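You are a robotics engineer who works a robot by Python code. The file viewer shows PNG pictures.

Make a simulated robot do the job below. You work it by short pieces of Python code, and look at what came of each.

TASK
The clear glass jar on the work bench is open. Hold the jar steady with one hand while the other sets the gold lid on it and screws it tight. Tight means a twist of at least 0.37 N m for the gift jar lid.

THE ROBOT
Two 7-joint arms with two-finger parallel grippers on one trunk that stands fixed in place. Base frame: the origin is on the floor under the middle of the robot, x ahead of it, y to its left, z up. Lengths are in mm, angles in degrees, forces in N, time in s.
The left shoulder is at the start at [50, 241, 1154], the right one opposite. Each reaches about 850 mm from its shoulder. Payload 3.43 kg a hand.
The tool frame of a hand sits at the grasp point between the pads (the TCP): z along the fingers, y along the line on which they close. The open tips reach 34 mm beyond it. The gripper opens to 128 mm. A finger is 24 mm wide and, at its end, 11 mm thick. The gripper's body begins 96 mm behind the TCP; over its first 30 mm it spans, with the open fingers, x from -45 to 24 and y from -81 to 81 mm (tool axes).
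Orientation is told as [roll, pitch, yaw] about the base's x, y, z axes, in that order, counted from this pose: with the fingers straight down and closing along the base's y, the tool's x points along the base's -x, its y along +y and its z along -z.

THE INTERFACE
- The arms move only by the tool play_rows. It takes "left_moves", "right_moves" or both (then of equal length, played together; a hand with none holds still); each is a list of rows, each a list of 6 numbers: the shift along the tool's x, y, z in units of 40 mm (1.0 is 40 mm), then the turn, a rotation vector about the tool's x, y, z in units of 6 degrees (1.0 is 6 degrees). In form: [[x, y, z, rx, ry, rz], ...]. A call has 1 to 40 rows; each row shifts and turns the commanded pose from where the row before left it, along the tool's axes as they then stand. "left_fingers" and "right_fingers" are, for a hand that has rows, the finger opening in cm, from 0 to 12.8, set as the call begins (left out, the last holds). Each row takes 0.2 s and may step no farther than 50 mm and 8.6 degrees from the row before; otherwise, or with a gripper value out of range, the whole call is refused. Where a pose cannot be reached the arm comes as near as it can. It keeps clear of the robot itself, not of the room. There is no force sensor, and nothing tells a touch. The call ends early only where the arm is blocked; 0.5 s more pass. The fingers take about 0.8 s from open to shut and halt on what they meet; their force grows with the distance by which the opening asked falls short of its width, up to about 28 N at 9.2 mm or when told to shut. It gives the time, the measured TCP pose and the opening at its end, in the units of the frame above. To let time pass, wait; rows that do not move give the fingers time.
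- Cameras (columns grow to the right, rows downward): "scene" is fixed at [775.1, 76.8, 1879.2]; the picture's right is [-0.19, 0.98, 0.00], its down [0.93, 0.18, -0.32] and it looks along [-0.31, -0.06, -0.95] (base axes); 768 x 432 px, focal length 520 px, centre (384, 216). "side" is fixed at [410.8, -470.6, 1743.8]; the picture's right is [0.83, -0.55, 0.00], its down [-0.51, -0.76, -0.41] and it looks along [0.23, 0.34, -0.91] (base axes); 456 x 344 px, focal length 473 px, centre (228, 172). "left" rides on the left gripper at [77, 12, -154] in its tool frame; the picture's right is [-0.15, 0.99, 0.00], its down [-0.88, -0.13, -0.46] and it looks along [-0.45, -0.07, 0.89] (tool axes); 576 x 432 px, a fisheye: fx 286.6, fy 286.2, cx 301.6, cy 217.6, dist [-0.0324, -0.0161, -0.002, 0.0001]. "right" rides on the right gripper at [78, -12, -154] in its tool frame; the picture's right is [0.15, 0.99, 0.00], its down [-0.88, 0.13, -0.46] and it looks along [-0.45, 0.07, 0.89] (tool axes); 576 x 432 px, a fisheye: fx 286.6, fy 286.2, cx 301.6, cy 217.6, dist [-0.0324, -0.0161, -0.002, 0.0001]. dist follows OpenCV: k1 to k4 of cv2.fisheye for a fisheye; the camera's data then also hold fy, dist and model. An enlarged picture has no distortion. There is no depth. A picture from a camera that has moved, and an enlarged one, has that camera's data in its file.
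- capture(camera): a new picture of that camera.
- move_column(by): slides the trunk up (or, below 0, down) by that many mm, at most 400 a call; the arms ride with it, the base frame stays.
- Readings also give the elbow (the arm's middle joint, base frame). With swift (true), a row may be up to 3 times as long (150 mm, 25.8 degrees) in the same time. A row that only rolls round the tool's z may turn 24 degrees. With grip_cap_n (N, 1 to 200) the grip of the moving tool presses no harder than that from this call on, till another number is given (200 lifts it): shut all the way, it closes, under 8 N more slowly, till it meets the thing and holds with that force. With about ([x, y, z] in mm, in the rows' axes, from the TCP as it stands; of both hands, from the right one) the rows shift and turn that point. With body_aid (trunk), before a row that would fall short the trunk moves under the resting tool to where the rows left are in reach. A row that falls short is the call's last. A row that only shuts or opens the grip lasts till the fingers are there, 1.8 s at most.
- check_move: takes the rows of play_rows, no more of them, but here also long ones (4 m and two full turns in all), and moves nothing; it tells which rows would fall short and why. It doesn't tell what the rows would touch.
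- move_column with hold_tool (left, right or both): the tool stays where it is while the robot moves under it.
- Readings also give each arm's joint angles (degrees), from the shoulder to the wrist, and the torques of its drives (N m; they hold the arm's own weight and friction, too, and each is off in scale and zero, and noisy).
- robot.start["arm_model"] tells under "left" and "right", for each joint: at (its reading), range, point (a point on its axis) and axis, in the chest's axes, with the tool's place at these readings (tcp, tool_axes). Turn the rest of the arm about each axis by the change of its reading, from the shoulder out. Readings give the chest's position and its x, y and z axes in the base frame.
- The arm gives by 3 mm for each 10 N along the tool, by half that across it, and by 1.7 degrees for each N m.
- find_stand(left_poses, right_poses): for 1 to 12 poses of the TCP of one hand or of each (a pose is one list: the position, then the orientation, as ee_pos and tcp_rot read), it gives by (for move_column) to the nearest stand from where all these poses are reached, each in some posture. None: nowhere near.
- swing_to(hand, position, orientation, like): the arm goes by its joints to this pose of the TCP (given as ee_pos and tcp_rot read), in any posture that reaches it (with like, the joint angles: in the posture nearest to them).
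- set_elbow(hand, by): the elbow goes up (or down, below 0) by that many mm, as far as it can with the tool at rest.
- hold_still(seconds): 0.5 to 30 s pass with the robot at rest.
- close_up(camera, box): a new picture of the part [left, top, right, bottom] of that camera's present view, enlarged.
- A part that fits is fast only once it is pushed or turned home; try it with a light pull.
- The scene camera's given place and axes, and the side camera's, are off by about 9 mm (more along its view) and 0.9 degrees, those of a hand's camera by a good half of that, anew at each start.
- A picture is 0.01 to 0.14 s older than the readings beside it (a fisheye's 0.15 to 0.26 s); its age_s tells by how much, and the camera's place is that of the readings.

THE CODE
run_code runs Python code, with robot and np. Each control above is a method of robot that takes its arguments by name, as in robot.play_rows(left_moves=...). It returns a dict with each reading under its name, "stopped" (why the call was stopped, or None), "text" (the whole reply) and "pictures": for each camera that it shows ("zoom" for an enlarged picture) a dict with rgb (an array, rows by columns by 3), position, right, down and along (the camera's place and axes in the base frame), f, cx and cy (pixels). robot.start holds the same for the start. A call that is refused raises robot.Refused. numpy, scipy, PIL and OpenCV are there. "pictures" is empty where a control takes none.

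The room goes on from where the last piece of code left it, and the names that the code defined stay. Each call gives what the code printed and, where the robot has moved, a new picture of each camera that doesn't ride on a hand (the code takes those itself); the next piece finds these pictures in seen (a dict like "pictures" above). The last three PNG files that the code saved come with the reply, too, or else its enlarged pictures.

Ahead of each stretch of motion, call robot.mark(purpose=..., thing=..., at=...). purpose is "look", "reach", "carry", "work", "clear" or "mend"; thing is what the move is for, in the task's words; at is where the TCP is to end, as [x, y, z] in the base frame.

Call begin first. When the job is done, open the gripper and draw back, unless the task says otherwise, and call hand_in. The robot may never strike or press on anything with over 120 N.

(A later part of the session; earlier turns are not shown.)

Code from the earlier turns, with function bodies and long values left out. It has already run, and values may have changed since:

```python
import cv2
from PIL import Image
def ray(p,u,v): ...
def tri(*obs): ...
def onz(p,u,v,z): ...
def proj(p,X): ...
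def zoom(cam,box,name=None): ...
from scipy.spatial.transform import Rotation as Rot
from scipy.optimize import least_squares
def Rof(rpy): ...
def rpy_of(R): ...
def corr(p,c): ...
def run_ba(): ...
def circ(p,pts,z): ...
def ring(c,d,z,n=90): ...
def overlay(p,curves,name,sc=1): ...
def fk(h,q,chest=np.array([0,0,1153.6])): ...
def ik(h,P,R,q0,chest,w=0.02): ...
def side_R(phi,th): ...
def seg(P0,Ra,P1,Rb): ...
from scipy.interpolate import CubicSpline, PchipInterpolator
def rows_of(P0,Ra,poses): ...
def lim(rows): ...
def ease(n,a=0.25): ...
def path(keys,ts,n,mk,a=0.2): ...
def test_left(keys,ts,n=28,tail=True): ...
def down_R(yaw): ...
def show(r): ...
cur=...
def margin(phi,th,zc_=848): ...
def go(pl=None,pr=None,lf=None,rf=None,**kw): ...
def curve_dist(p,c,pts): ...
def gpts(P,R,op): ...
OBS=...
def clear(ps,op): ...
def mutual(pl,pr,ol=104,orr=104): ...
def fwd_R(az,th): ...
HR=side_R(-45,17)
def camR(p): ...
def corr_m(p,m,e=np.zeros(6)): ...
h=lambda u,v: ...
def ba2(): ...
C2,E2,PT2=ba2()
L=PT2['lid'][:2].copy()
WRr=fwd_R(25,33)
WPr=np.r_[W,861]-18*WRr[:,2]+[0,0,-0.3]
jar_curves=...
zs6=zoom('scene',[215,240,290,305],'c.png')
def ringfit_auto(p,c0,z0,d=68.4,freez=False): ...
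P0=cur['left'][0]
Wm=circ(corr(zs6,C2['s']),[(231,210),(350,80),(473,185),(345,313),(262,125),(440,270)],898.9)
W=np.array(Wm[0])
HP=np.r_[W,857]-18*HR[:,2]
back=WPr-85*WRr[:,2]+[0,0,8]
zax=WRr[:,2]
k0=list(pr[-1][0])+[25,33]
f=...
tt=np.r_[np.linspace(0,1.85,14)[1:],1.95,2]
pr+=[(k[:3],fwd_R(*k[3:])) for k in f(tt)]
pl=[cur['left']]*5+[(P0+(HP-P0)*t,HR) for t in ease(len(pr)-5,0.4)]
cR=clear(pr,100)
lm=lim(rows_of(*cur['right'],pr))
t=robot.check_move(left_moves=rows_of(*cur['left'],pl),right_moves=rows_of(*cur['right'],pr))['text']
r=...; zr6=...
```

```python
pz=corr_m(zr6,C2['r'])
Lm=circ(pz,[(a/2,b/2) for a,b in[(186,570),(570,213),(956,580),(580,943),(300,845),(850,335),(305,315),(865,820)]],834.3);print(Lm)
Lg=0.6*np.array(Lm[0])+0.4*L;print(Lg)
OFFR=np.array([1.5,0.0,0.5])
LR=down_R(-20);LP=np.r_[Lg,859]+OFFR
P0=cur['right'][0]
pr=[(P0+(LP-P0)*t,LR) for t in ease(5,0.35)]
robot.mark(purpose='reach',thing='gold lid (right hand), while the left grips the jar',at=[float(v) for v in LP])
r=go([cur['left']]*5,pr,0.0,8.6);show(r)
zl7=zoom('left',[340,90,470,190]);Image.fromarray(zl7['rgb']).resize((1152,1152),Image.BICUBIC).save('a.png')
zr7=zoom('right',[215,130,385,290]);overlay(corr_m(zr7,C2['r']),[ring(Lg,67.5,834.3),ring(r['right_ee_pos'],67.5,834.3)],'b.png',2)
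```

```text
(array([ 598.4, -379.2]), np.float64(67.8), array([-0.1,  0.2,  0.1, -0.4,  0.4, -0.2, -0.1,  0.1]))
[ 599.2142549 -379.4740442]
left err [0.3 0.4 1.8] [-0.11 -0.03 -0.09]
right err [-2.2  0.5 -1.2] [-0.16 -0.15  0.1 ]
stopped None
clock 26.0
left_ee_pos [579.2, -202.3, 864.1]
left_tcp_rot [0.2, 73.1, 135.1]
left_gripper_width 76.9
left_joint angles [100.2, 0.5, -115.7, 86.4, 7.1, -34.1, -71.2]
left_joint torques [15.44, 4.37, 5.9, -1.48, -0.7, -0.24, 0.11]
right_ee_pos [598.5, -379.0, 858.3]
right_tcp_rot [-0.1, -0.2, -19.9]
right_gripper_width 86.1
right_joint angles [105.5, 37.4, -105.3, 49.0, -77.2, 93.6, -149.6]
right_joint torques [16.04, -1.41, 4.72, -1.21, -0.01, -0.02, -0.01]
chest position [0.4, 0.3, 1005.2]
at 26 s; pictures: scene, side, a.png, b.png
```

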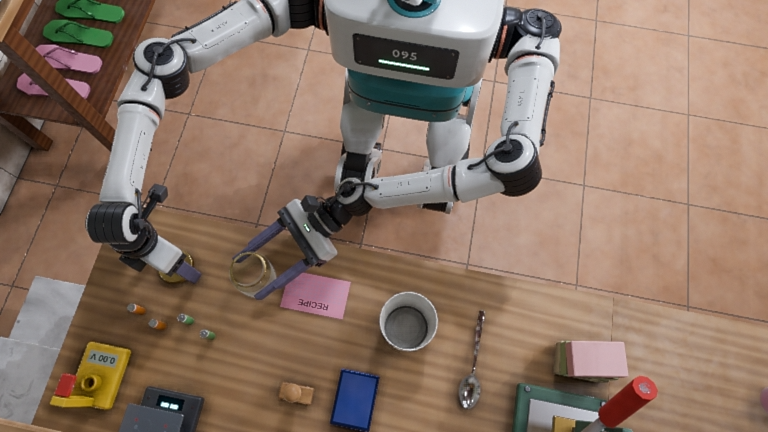

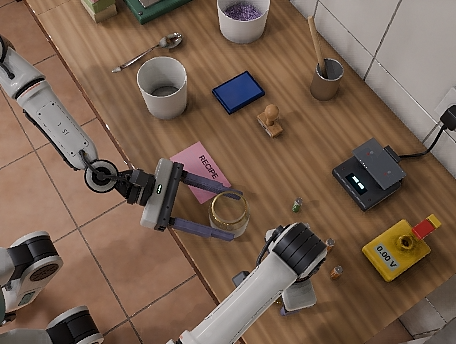

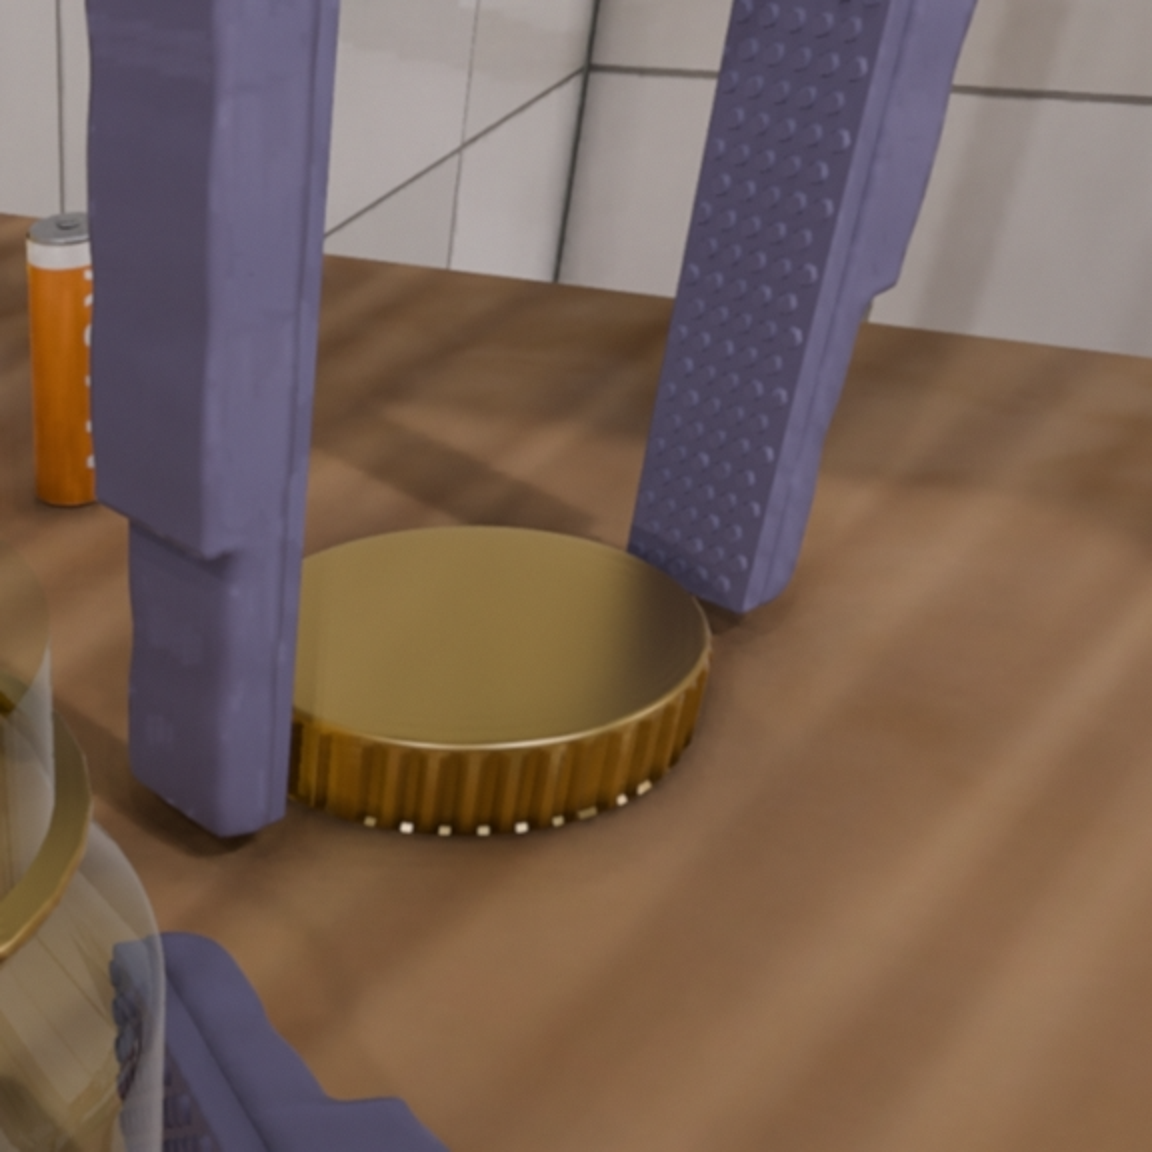

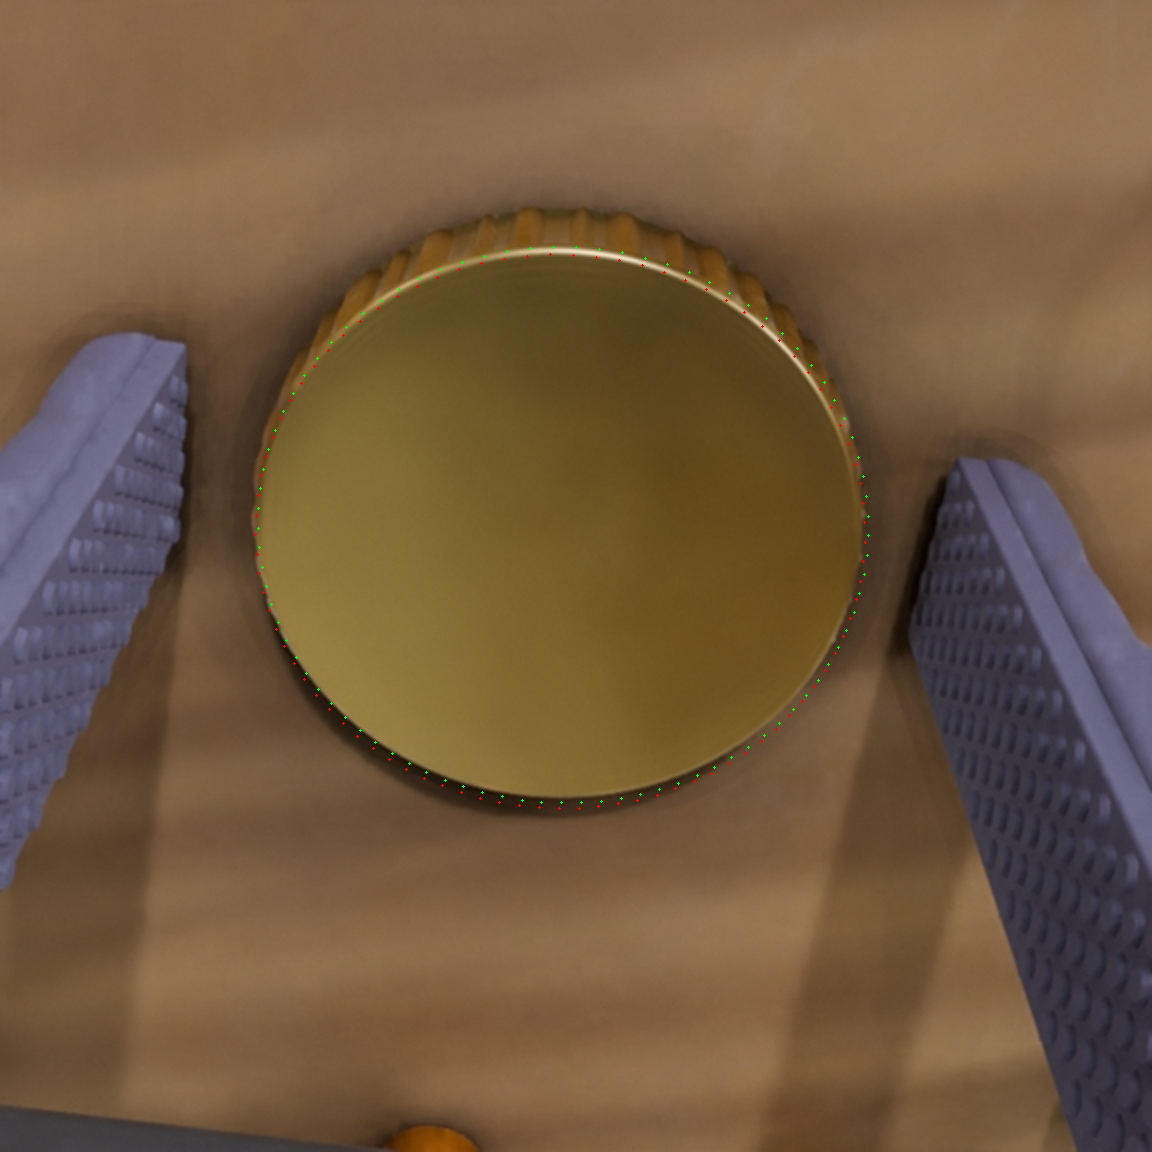

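```python
r=go(None,[cur['right']],None,0.0);show(r);st_grip=r
zr8=zoom('right',[215,130,385,290]);overlay(corr_m(zr8,C2['r']),[ring(r['right_ee_pos'],67.5,834.3)],'a.png',2)
zl8=zoom('left',[215,95,385,300]);overlay(corr_m(zl8,C2['l']),jar_curves(W),'b.png',2)
zs8=zoom('scene',[215,240,290,305]);overlay(corr(zs8,C2['s']),jar_curves(W)[:1],'c.png',1)
```

```text
right err [-1.4  0.1 -1.1] [-0.16 -0.15  0.1 ]
stopped None
clock 27.4
left_ee_pos [579.2, -202.3, 864.1]
left_tcp_rot [0.2, 73.1, 135.1]
left_gripper_width 76.9
left_joint angles [100.2, 0.5, -115.7, 86.4, 7.1, -34.1, -71.2]
left_joint torques [15.64, 4.19, 5.96, -1.29, -0.63, -0.2, 0.09]
right_ee_pos [599.3, -379.4, 858.4]
right_tcp_rot [-0.1, -0.2, -19.9]
right_gripper_width 66.8
right_joint angles [105.5, 37.2, -105.3, 48.7, -77.2, 93.7, -149.7]
right_joint torques [16.28, -1.6, 4.64, -1.62, -0.03, 0.03, -0.02]
chest position [0.4, 0.3, 1005.2]
at 27 s; pictures: scene, side, a.png, b.png, c.png
```

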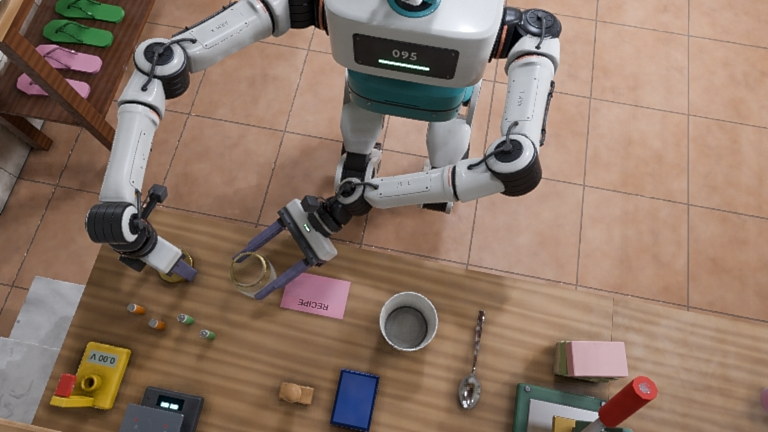

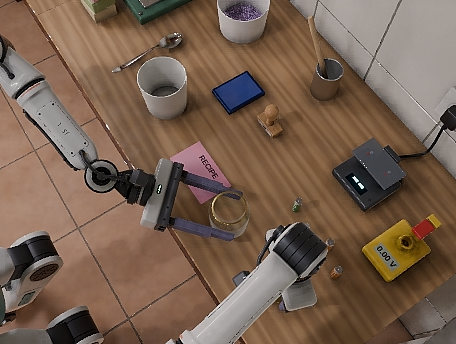

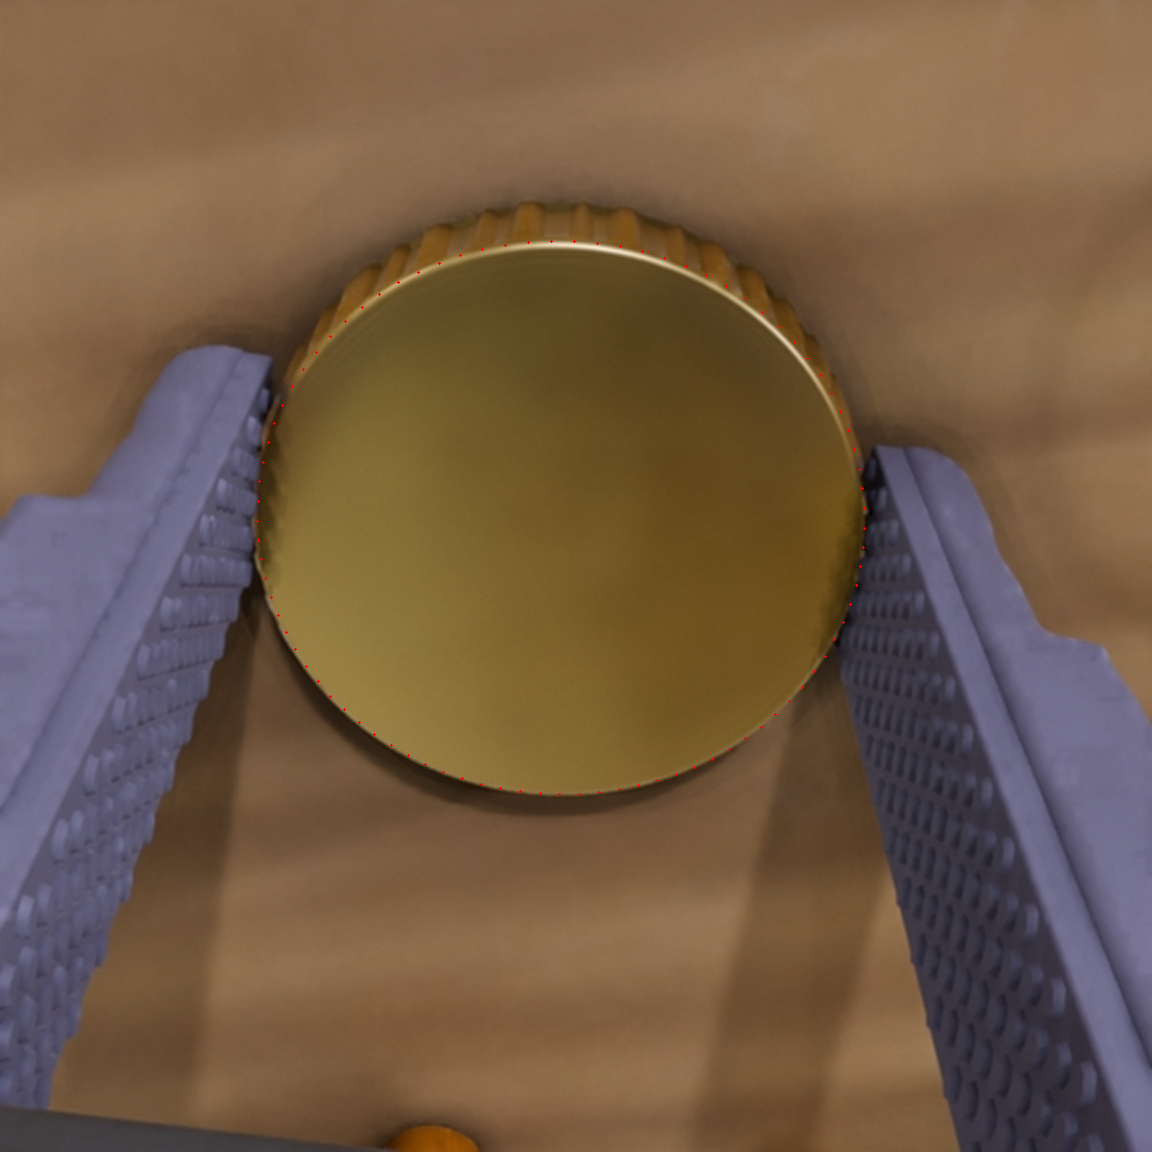

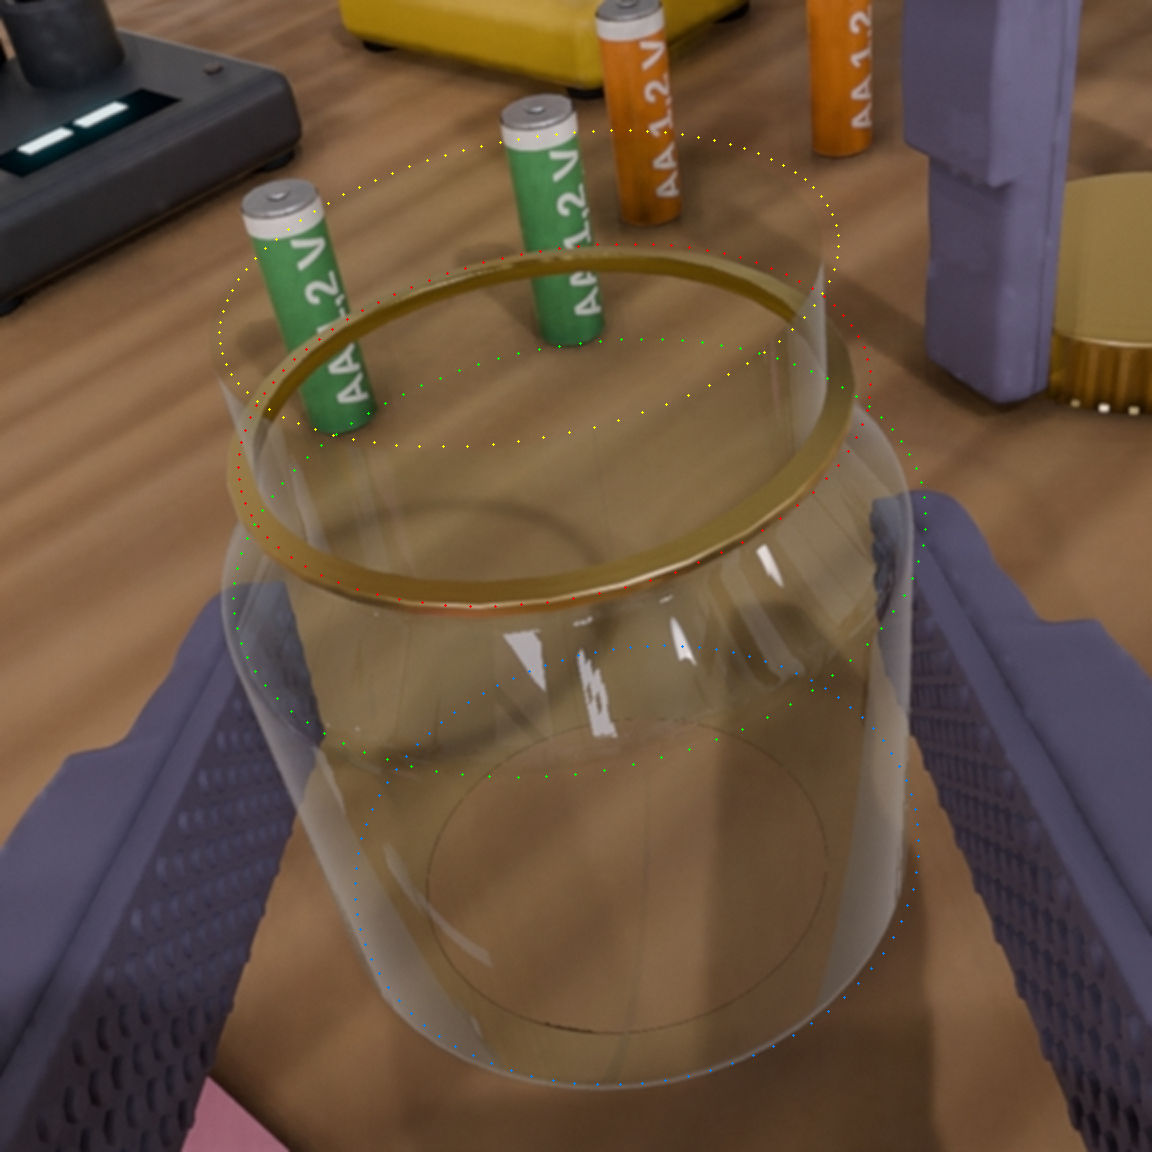

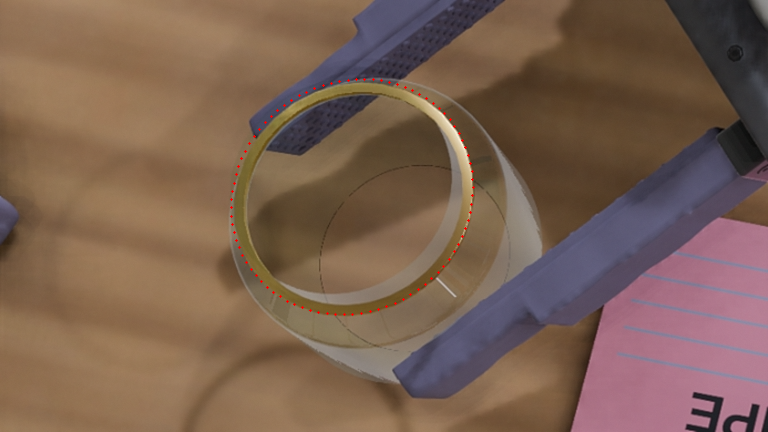

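```python
W=np.array([592.0,-214.1]);OFFR=np.array([1.5,0.0,0.8])
HOV=np.r_[W,960]+OFFR
P0=cur['right'][0]
pr=path([list(P0)+[-20],[600,-372,915,-19],[597,-320,966,-12],[594,-245,973,2],list(HOV)+[7]],[0,1,2,3,3.7],13,down_R,a=0.2)
t=robot.check_move(right_moves=rows_of(*cur['right'],pr)+[[0,0,0.45,0,0,0]]+[[0,0,0,0,0,5]]*10)['text'];print(t,clear(pr,67),mutual([cur['left']]*13,pr,77,67),lim(rows_of(*cur['right'],pr)))
if 'every row' in t:
    robot.mark(purpose='carry',thing='gold lid',at=[float(v) for v in np.r_[W,942]])
    r=go(None,pr);show(r)
    zl9=zoom('left',[205,50,385,240]);T=np.array(r['right_ee_pos'])
    overlay(corr_m(zl9,C2['l']),[ring(W,68.4,898.9),ring(W,62.5,914.5),ring(T,68,T[2]-35.9),ring(T,67.5,T[2]-24.1)],'a.png',2)
    zr9=zoom('right',[215,110,385,290]);overlay(corr_m(zr9,C2['r']),[ring(W,68.4,898.9),ring(W,80,882),ring(T,67.5,T[2]-24.1)],'b.png',2)
    zs9=zoom('scene',[200,225,290,305],'c.png')
```

```text
every row is in reach {'table': 15, 'cup': 220, 'stamp': 196, 'stampbase': 200, 'charger': 184, 'plate': 209, 'bat0': 103, 'bat1': 64, 'bat2': 90, 'bat3': 94, 'jar': 43, 'neck': 11} 47 (np.float64(27.8), np.float64(5.4))
right err [-2.6 -0.2 -0.5] [0.09 0.11 0.1 ]
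stopped None
clock 30.5
left_ee_pos [579.3, -202.5, 864.1]
left_tcp_rot [0.2, 73.1, 135.1]
left_gripper_width 76.9
left_joint angles [100.9, 0.5, -115.7, 86.6, 7.9, -34.0, -71.3]
left_joint torques [15.69, 4.65, 5.79, -1.38, -0.59, -0.21, 0.07]
right_ee_pos [590.9, -214.3, 960.3]
right_tcp_rot [0.1, 0.1, 7.1]
right_gripper_width 66.8
right_joint angles [114.1, 19.5, -101.3, 45.9, -71.5, 103.7, -160.8]
right_joint torques [16.32, -0.32, 4.25, -2.0, 0.01, -0.02, -0.03]
chest position [0.3, 1.0, 999.7]
at 30 s; pictures: scene, side, a.png, b.png, c.png
```

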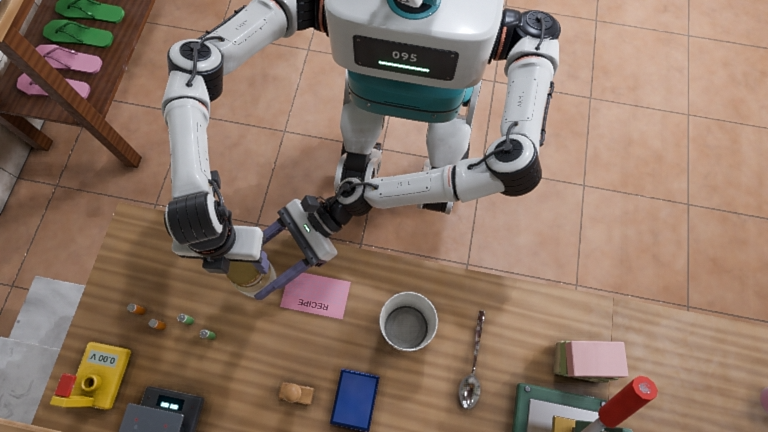

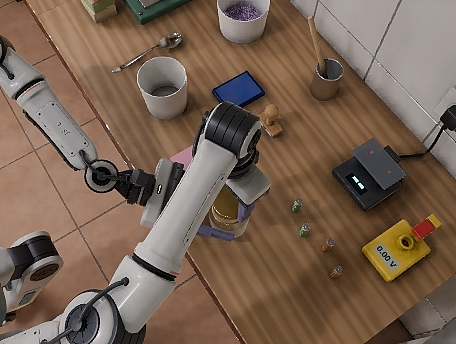

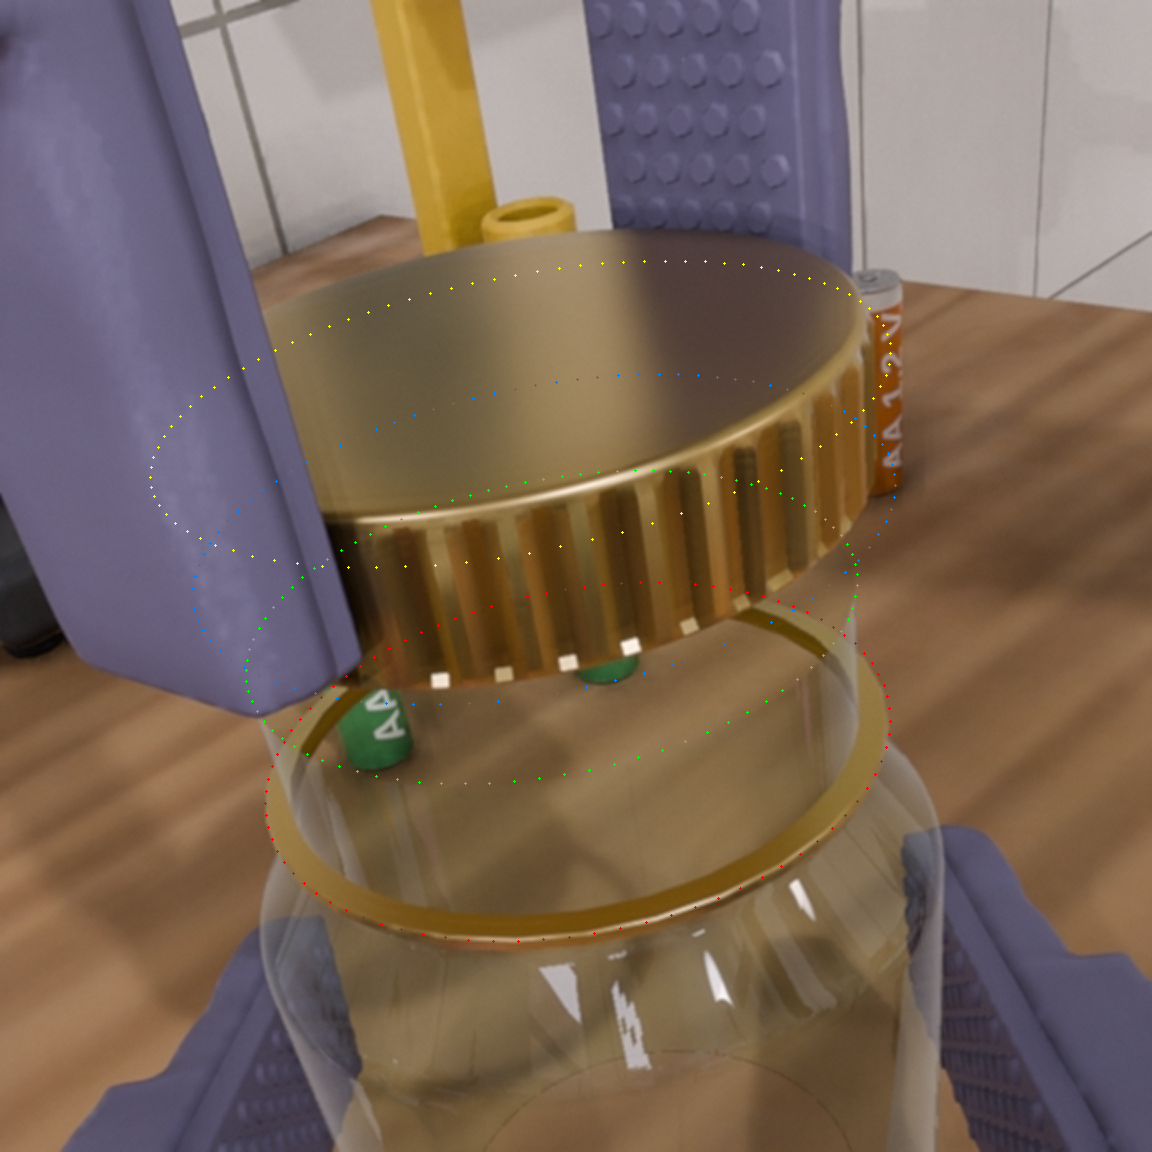

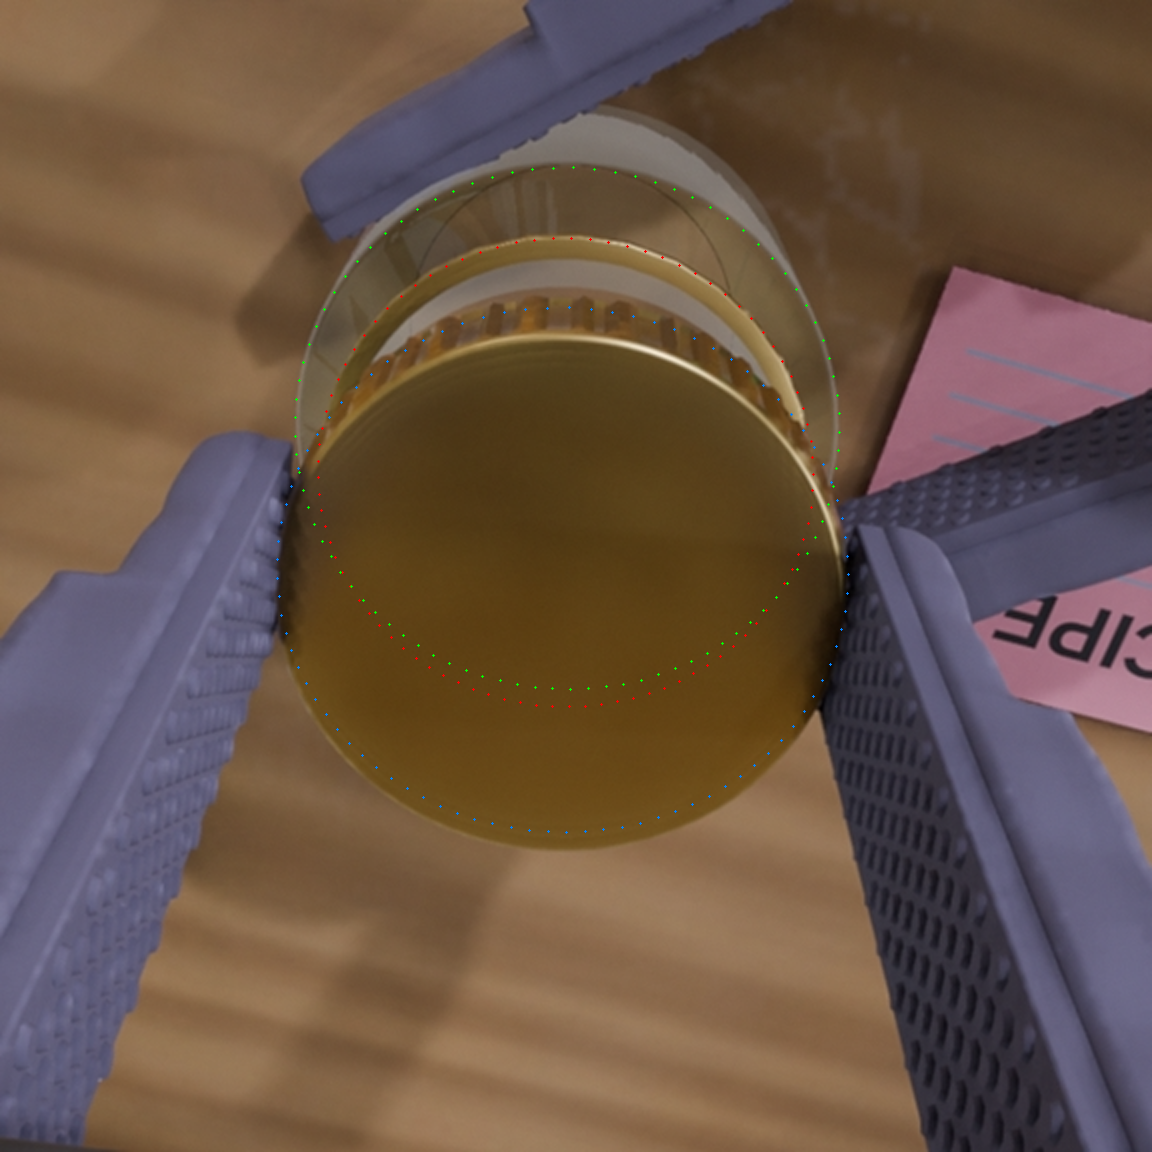

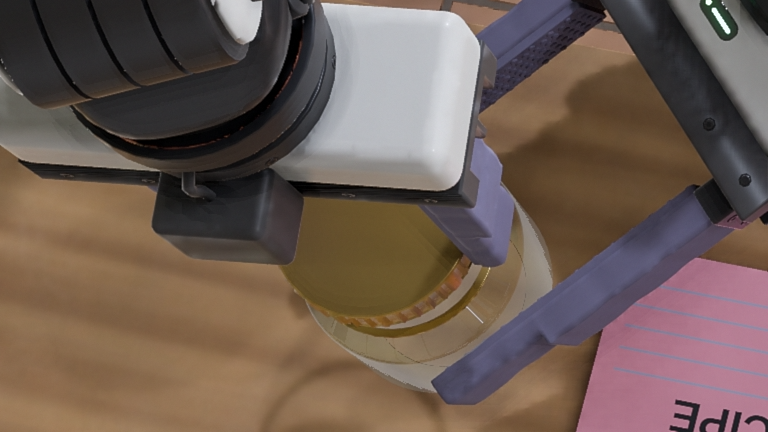

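```python
def ring3(c,d,tx,ty,n=1500,dz=0):
    R=Rot.from_rotvec(np.radians([tx,ty,0])).as_matrix()
    return ring([0,0],d,dz,n)@R.T+c
def edge_refine(p,curve,rng=14,sigma=1.0):
    uv=proj(p,curve);g=cv2.GaussianBlur(p['rgb'].astype(np.float32),(0,0),sigma)
    return uv,g
H=lambda L_:[(a/2,b/2) for a,b in L_]
pR=corr_m(zr9,C2['r']);pL=corr_m(zl9,C2['l']);pS=corr(zs9,C2['s'])
topR=H([(555,333),(440,355),(680,362),(775,432),(345,422),(560,851),(420,813),(320,722),(700,820),(790,748)])
topL=H([(300,298),(420,257),(560,233),(680,229),(800,252),(866,315),(800,392),(650,464),(500,508),(380,522)])
botL=H([(440,688),(570,671),(690,633),(780,590),(848,532)])
def f(x):
    top=ring3(x[:3],x[5],x[3],x[4]);bot=ring3(x[:3],68.8,x[3],x[4],dz=-x[6])
    return np.r_[curve_dist(pR,top,topR),curve_dist(pL,top,topL),curve_dist(pL,bot,botL)]
s=least_squares(f,[593,-214,937,0.1,0.1,67.5,12],diff_step=None,x_scale=1,method='lm');print(s.x.round(2),s.fun.round(1))
rR=H([(560,235),(470,252),(390,305),(660,252),(740,305),(790,380)])
rL=H([(266,810),(330,905),(510,950),(700,910),(830,830),(890,720),(830,625),(310,725)])
s2=least_squares(lambda x:np.r_[curve_dist(pR,ring(x[:2],x[3],x[2],1500),rR),curve_dist(pL,ring(x[:2],x[3],x[2],1500),rL)],[592,-214,899,68.4],method='lm');print(s2.x.round(2),s2.fun.round(1))
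overlay(pS,[ring3(s.x[:3],s.x[5],s.x[3],s.x[4],90),ring(s2.x[:2],68.6,s2.x[2])],'c.png',2)
overlay(pL,[ring3(s.x[:3],s.x[5],s.x[3],s.x[4],90),ring3(s.x[:3],68.8,s.x[3],s.x[4],90,-s.x[6])],'a.png',2)
```

```text
[ 5.9246e+02 -2.1396e+02  9.3942e+02 -9.0000e-02 -0.0000e+00  6.6140e+01
  1.3470e+01] [1.4 2.3 0.7 1.9 1.4 0.3 1.4 1.3 0.4 0.5 0.4 1.4 0.6 0.1 2.2 0.9 1.8 1.8
 1.1 1.1 0.8 1.  0.3 0.2 1.7]
[ 591.83 -214.13  898.22   68.27] [0.5 0.8 0.2 1.1 0.3 1.3 1.3 0.2 1.8 0.8 2.5 0.4 1.9 2.7]
at 30 s; pictures: c.png, a.png
```

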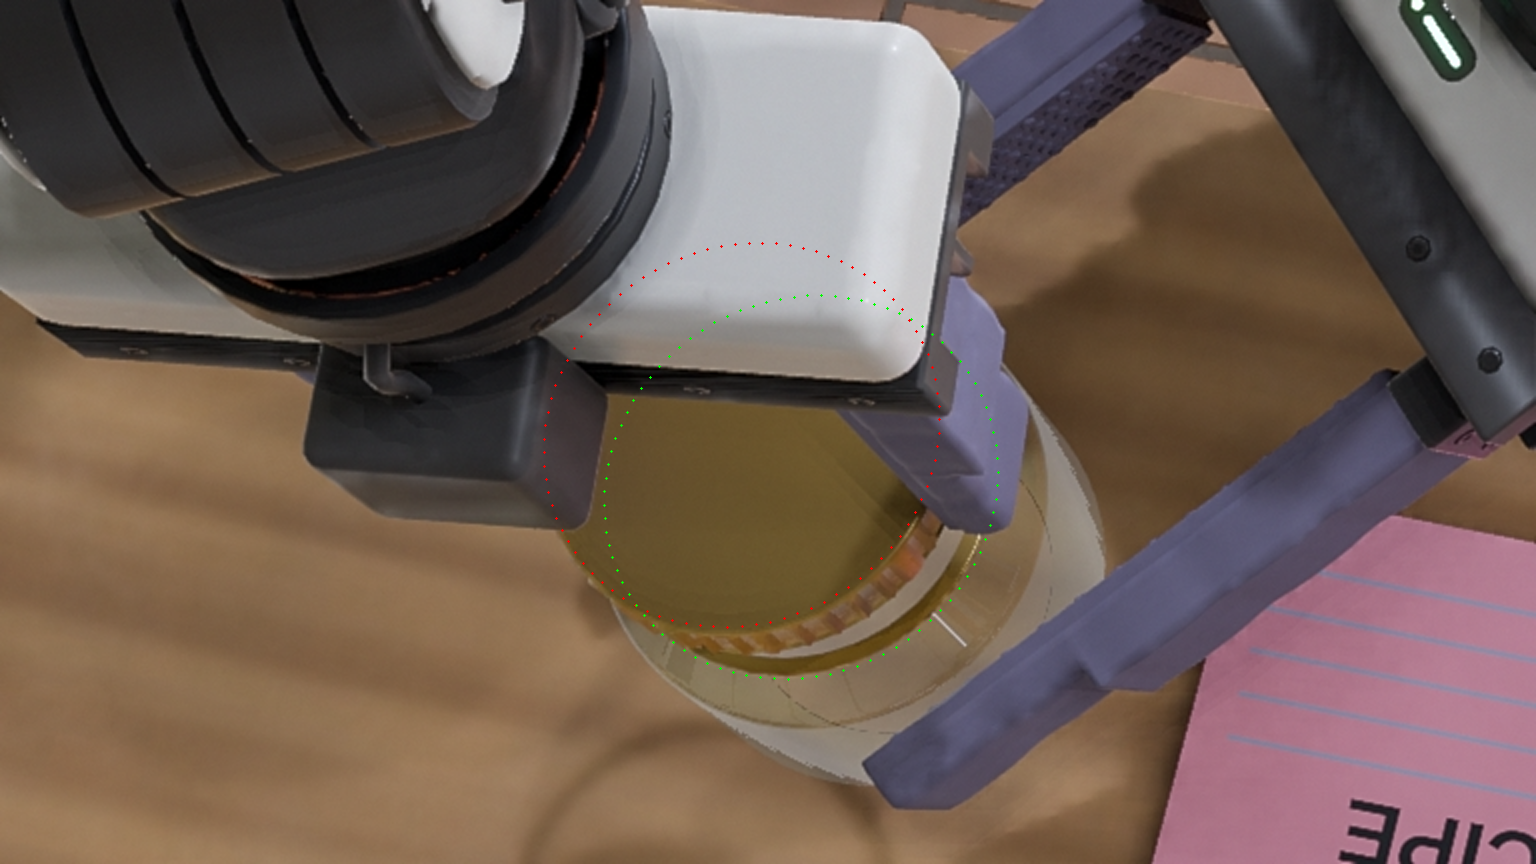

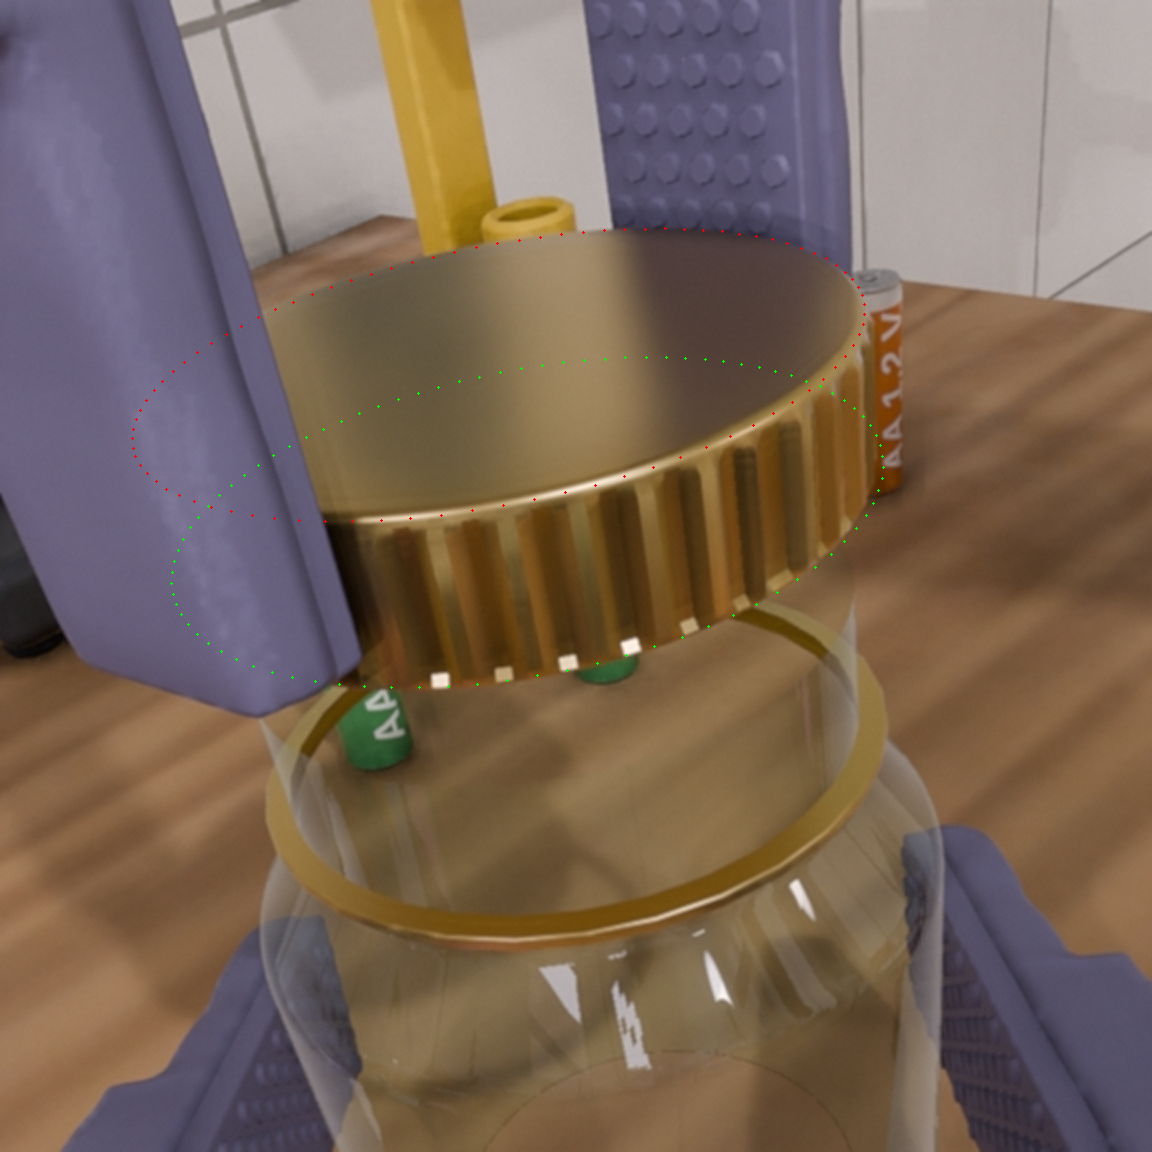

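```python
P0,RH=cur['right']
SET=P0+[-0.6,-0.1,-21]
pr=[(P0+(SET-P0)*np.array([min(1,2*t),min(1,2*t),t]),RH) for t in (0.2,0.45,0.66,0.82,0.93,1.0)]
robot.mark(purpose='carry',thing='gold lid onto the jar',at=[float(v) for v in SET-OFFR])
r=go(None,pr);show(r)
LID0=s.x.copy()
def look(name='a.png',dz=None):
    z=zoom('left',[205,60,385,250]);p=corr_m(z,C2['l'])
    cs=[ring([591.83,-214.13],68.3,898.2)]
    if dz is not None: cs+=[ring([591.83,-214.13],66.1,939.4+dz),ring([591.83,-214.13],68.8,925.95+dz)]
    overlay(p,cs,name,2);return z
zA=look(dz=-21)
```

```text
right err [-1.9  0.5  3.7] [0. 0. 0.]
stopped None
clock 31.8
left_ee_pos [579.5, -202.0, 864.1]
left_tcp_rot [0.1, 73.1, 135.0]
left_gripper_width 76.9
left_joint angles [100.4, 0.5, -115.8, 86.4, 7.4, -34.1, -71.2]
left_joint torques [15.45, 3.47, 6.5, -1.01, -0.9, -0.12, 0.15]
right_ee_pos [591.0, -213.7, 943.5]
right_tcp_rot [0.0, 0.0, 7.0]
right_gripper_width 66.8
right_joint angles [113.2, 21.5, -103.0, 50.4, -70.7, 100.5, -158.8]
right_joint torques [12.71, -0.8, 3.56, -1.1, 0.07, -0.25, 0.04]
chest position [-0.7, 0.7, 1003.1]
at 32 s; pictures: scene, side, a.png
```

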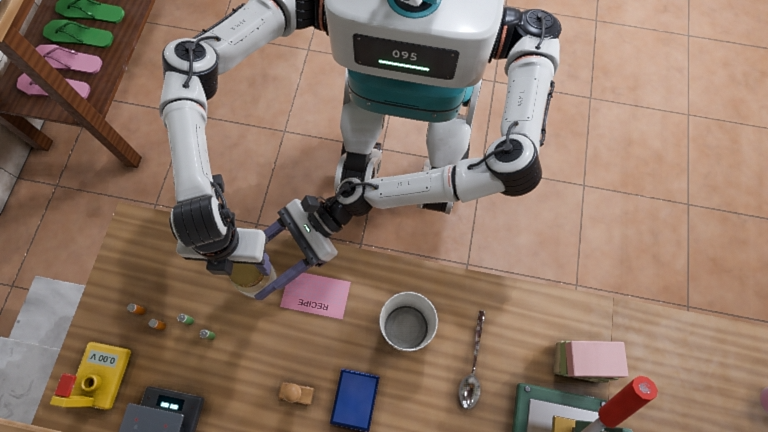

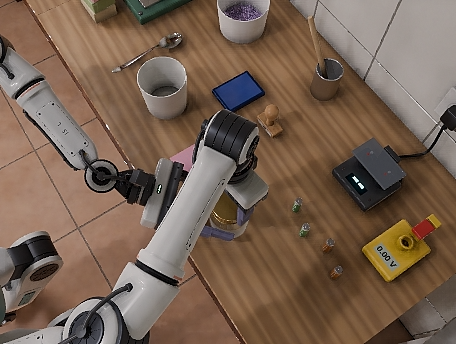

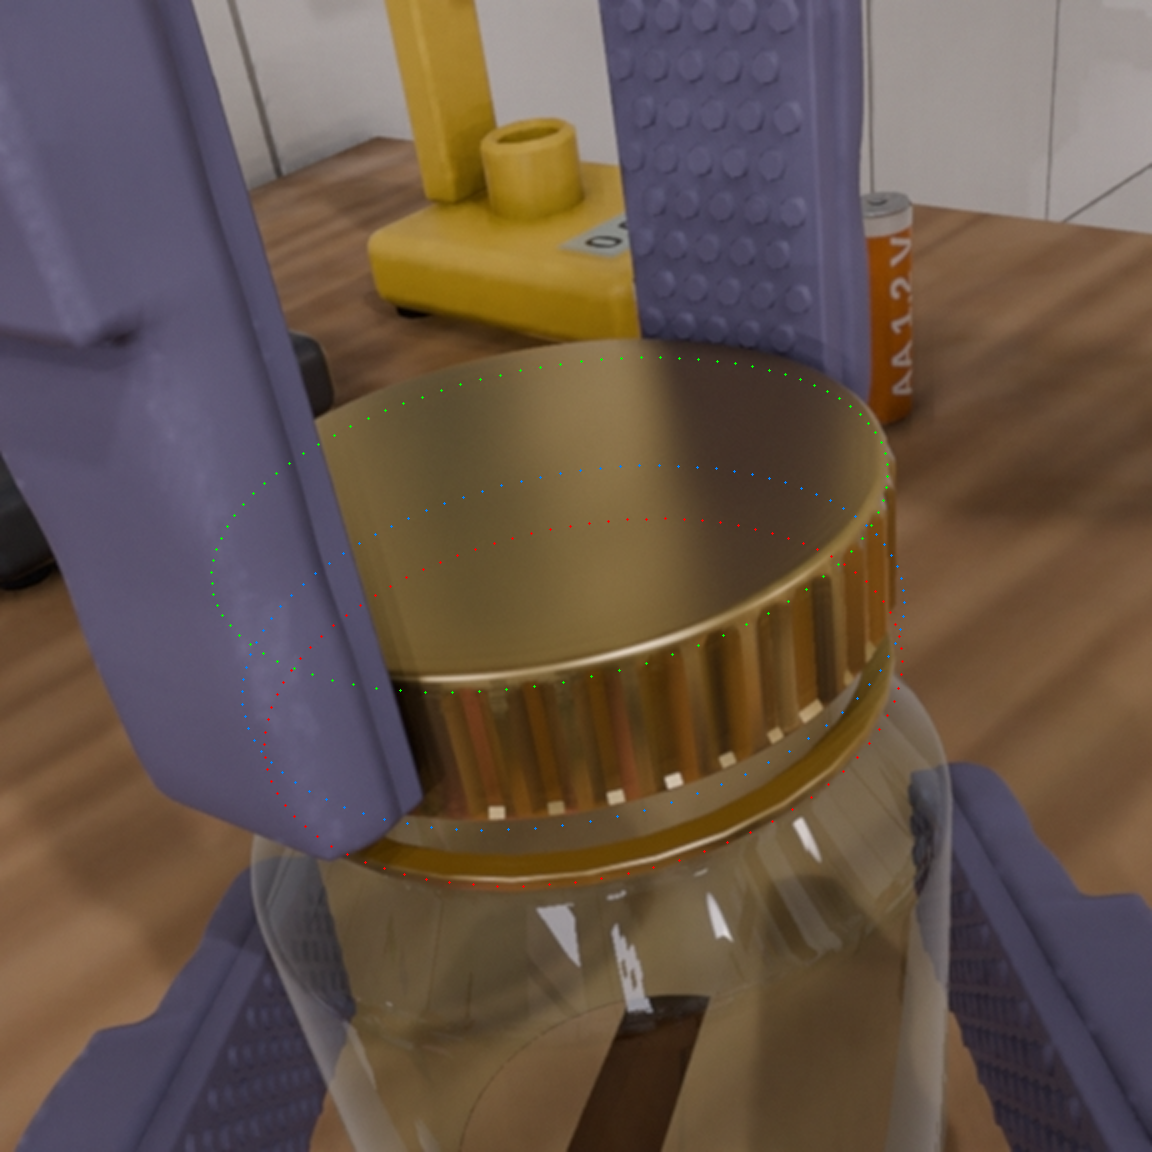

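```python
yaw=7.0
def turn(deg,dz,n,**kw):
    global yaw
    P0=cur['right'][0].copy()
    ps=[(P0+[0,0,-dz*t],down_R(yaw-deg*t)) for t in np.arange(1,n+1)/n]
    r=go(None,ps,**kw);yaw-=deg
    print('yaw cmd',yaw,'meas',r['right_tcp_rot'],'pos',r['right_ee_pos'],'w',r['right_gripper_width'],r['left_gripper_width'],'j7',r['right_joint angles'][6],'stopped',r['stopped'])
    print(' R tq',r['right_joint torques'],'\n L tq',r['left_joint torques'],r['left_ee_pos'],r['left_tcp_rot'])
    return r
robot.mark(purpose='work',thing='gold lid: screw it tight on the held jar',at=[float(v) for v in cur['right'][0]-OFFR-[0,0,1]])
r=turn(200,1.5,24,grip_cap_n=15)
zB=look(dz=-21)
```

```text
right err [-1.5 -1.2  2.3] [ 0.08 -0.12  0.3 ]
yaw cmd -193.0 meas [-0.1, 0.1, 167.3] pos [591.4, -215.4, 940.6] w 66.9 76.9 j7 37.7 stopped None
 R tq [11.88, -1.65, 2.68, -2.51, 0.22, -0.02, 0.08] 
 L tq [17.02, 3.95, 6.58, -1.59, -0.73, -0.21, 0.08] [579.0, -202.2, 864.1] [0.1, 73.1, 135.0]
at 37 s; pictures: scene, side, a.png
```

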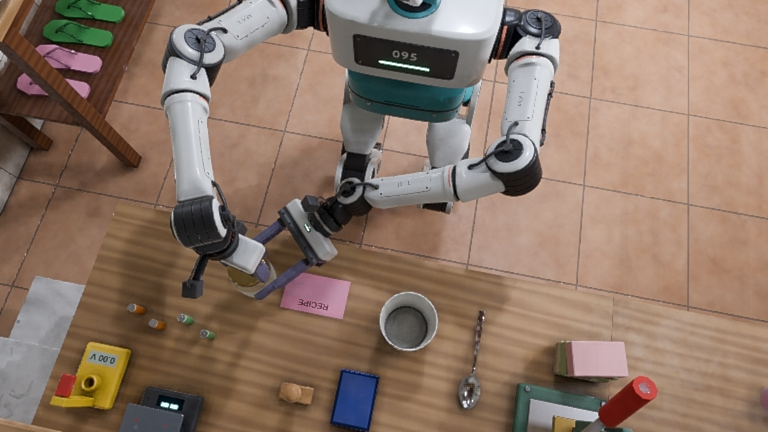

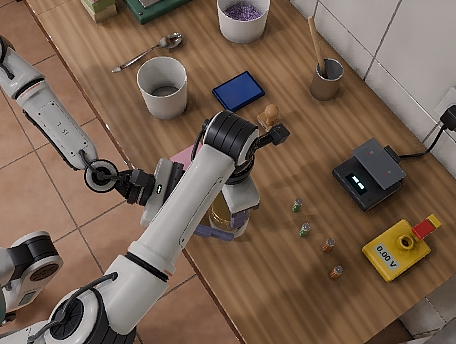

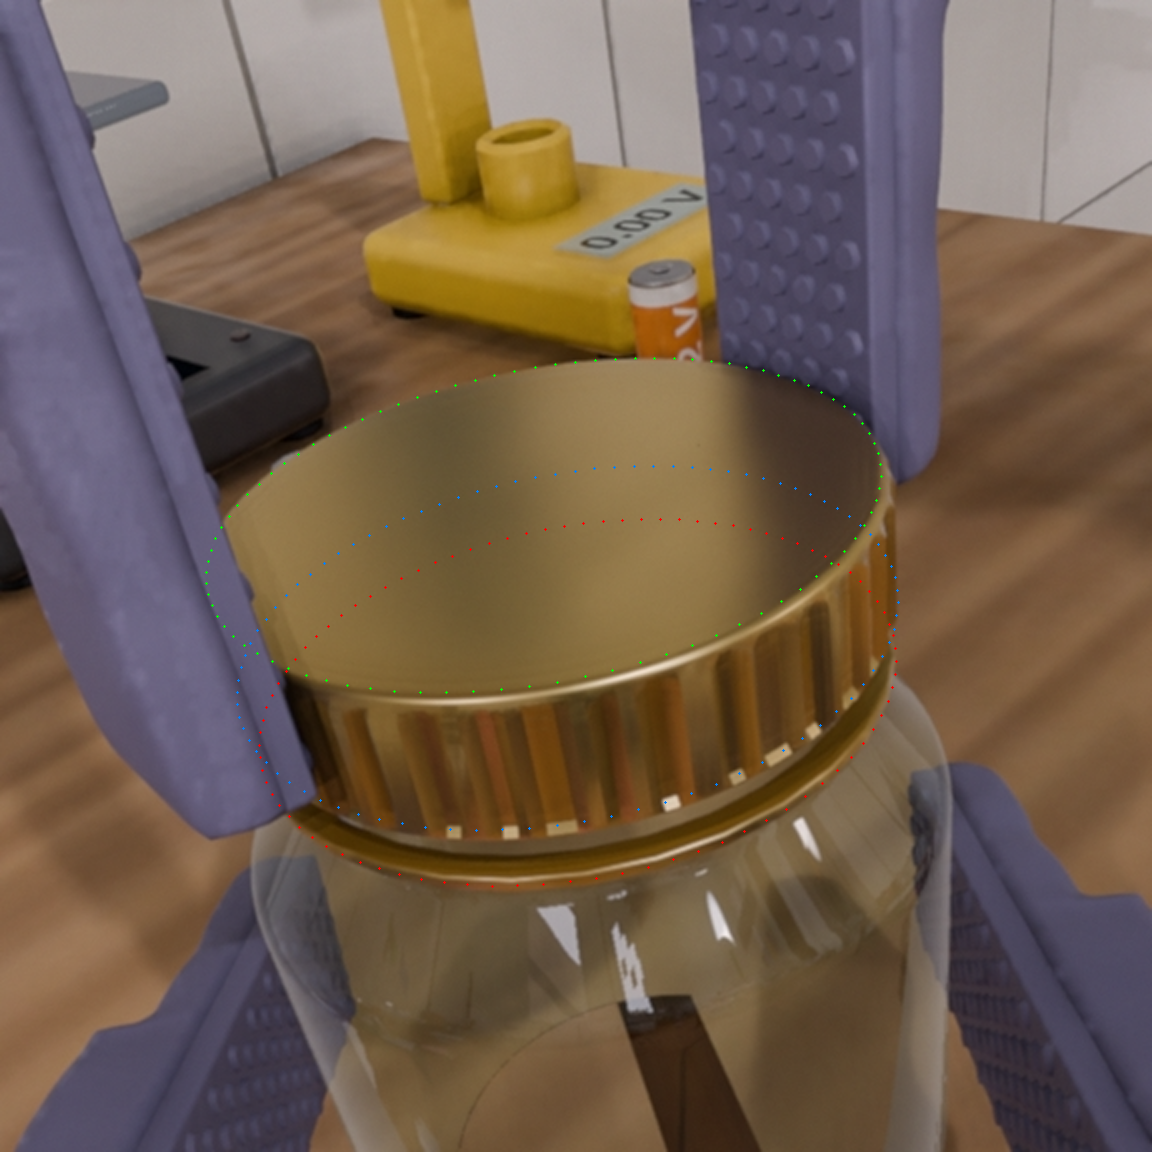

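```python
r=turn(70,0.3,9)
zC=look(dz=-22)
```

```text
right err [-1.3  0.4  1.2] [-0.09 -0.11  1.1 ]
yaw cmd -263.0 meas [-0.1, 0.1, 98.1] pos [591.6, -213.8, 939.2] w 66.7 76.9 j7 106.1 stopped None
 R tq [14.17, -1.01, 2.66, -3.69, 0.04, -0.02, 0.58] 
 L tq [16.01, 4.64, 6.82, -1.84, -0.71, -0.53, 0.28] [578.8, -202.5, 864.1] [0.1, 73.2, 134.1]
at 39 s; pictures: scene, side, a.png
```

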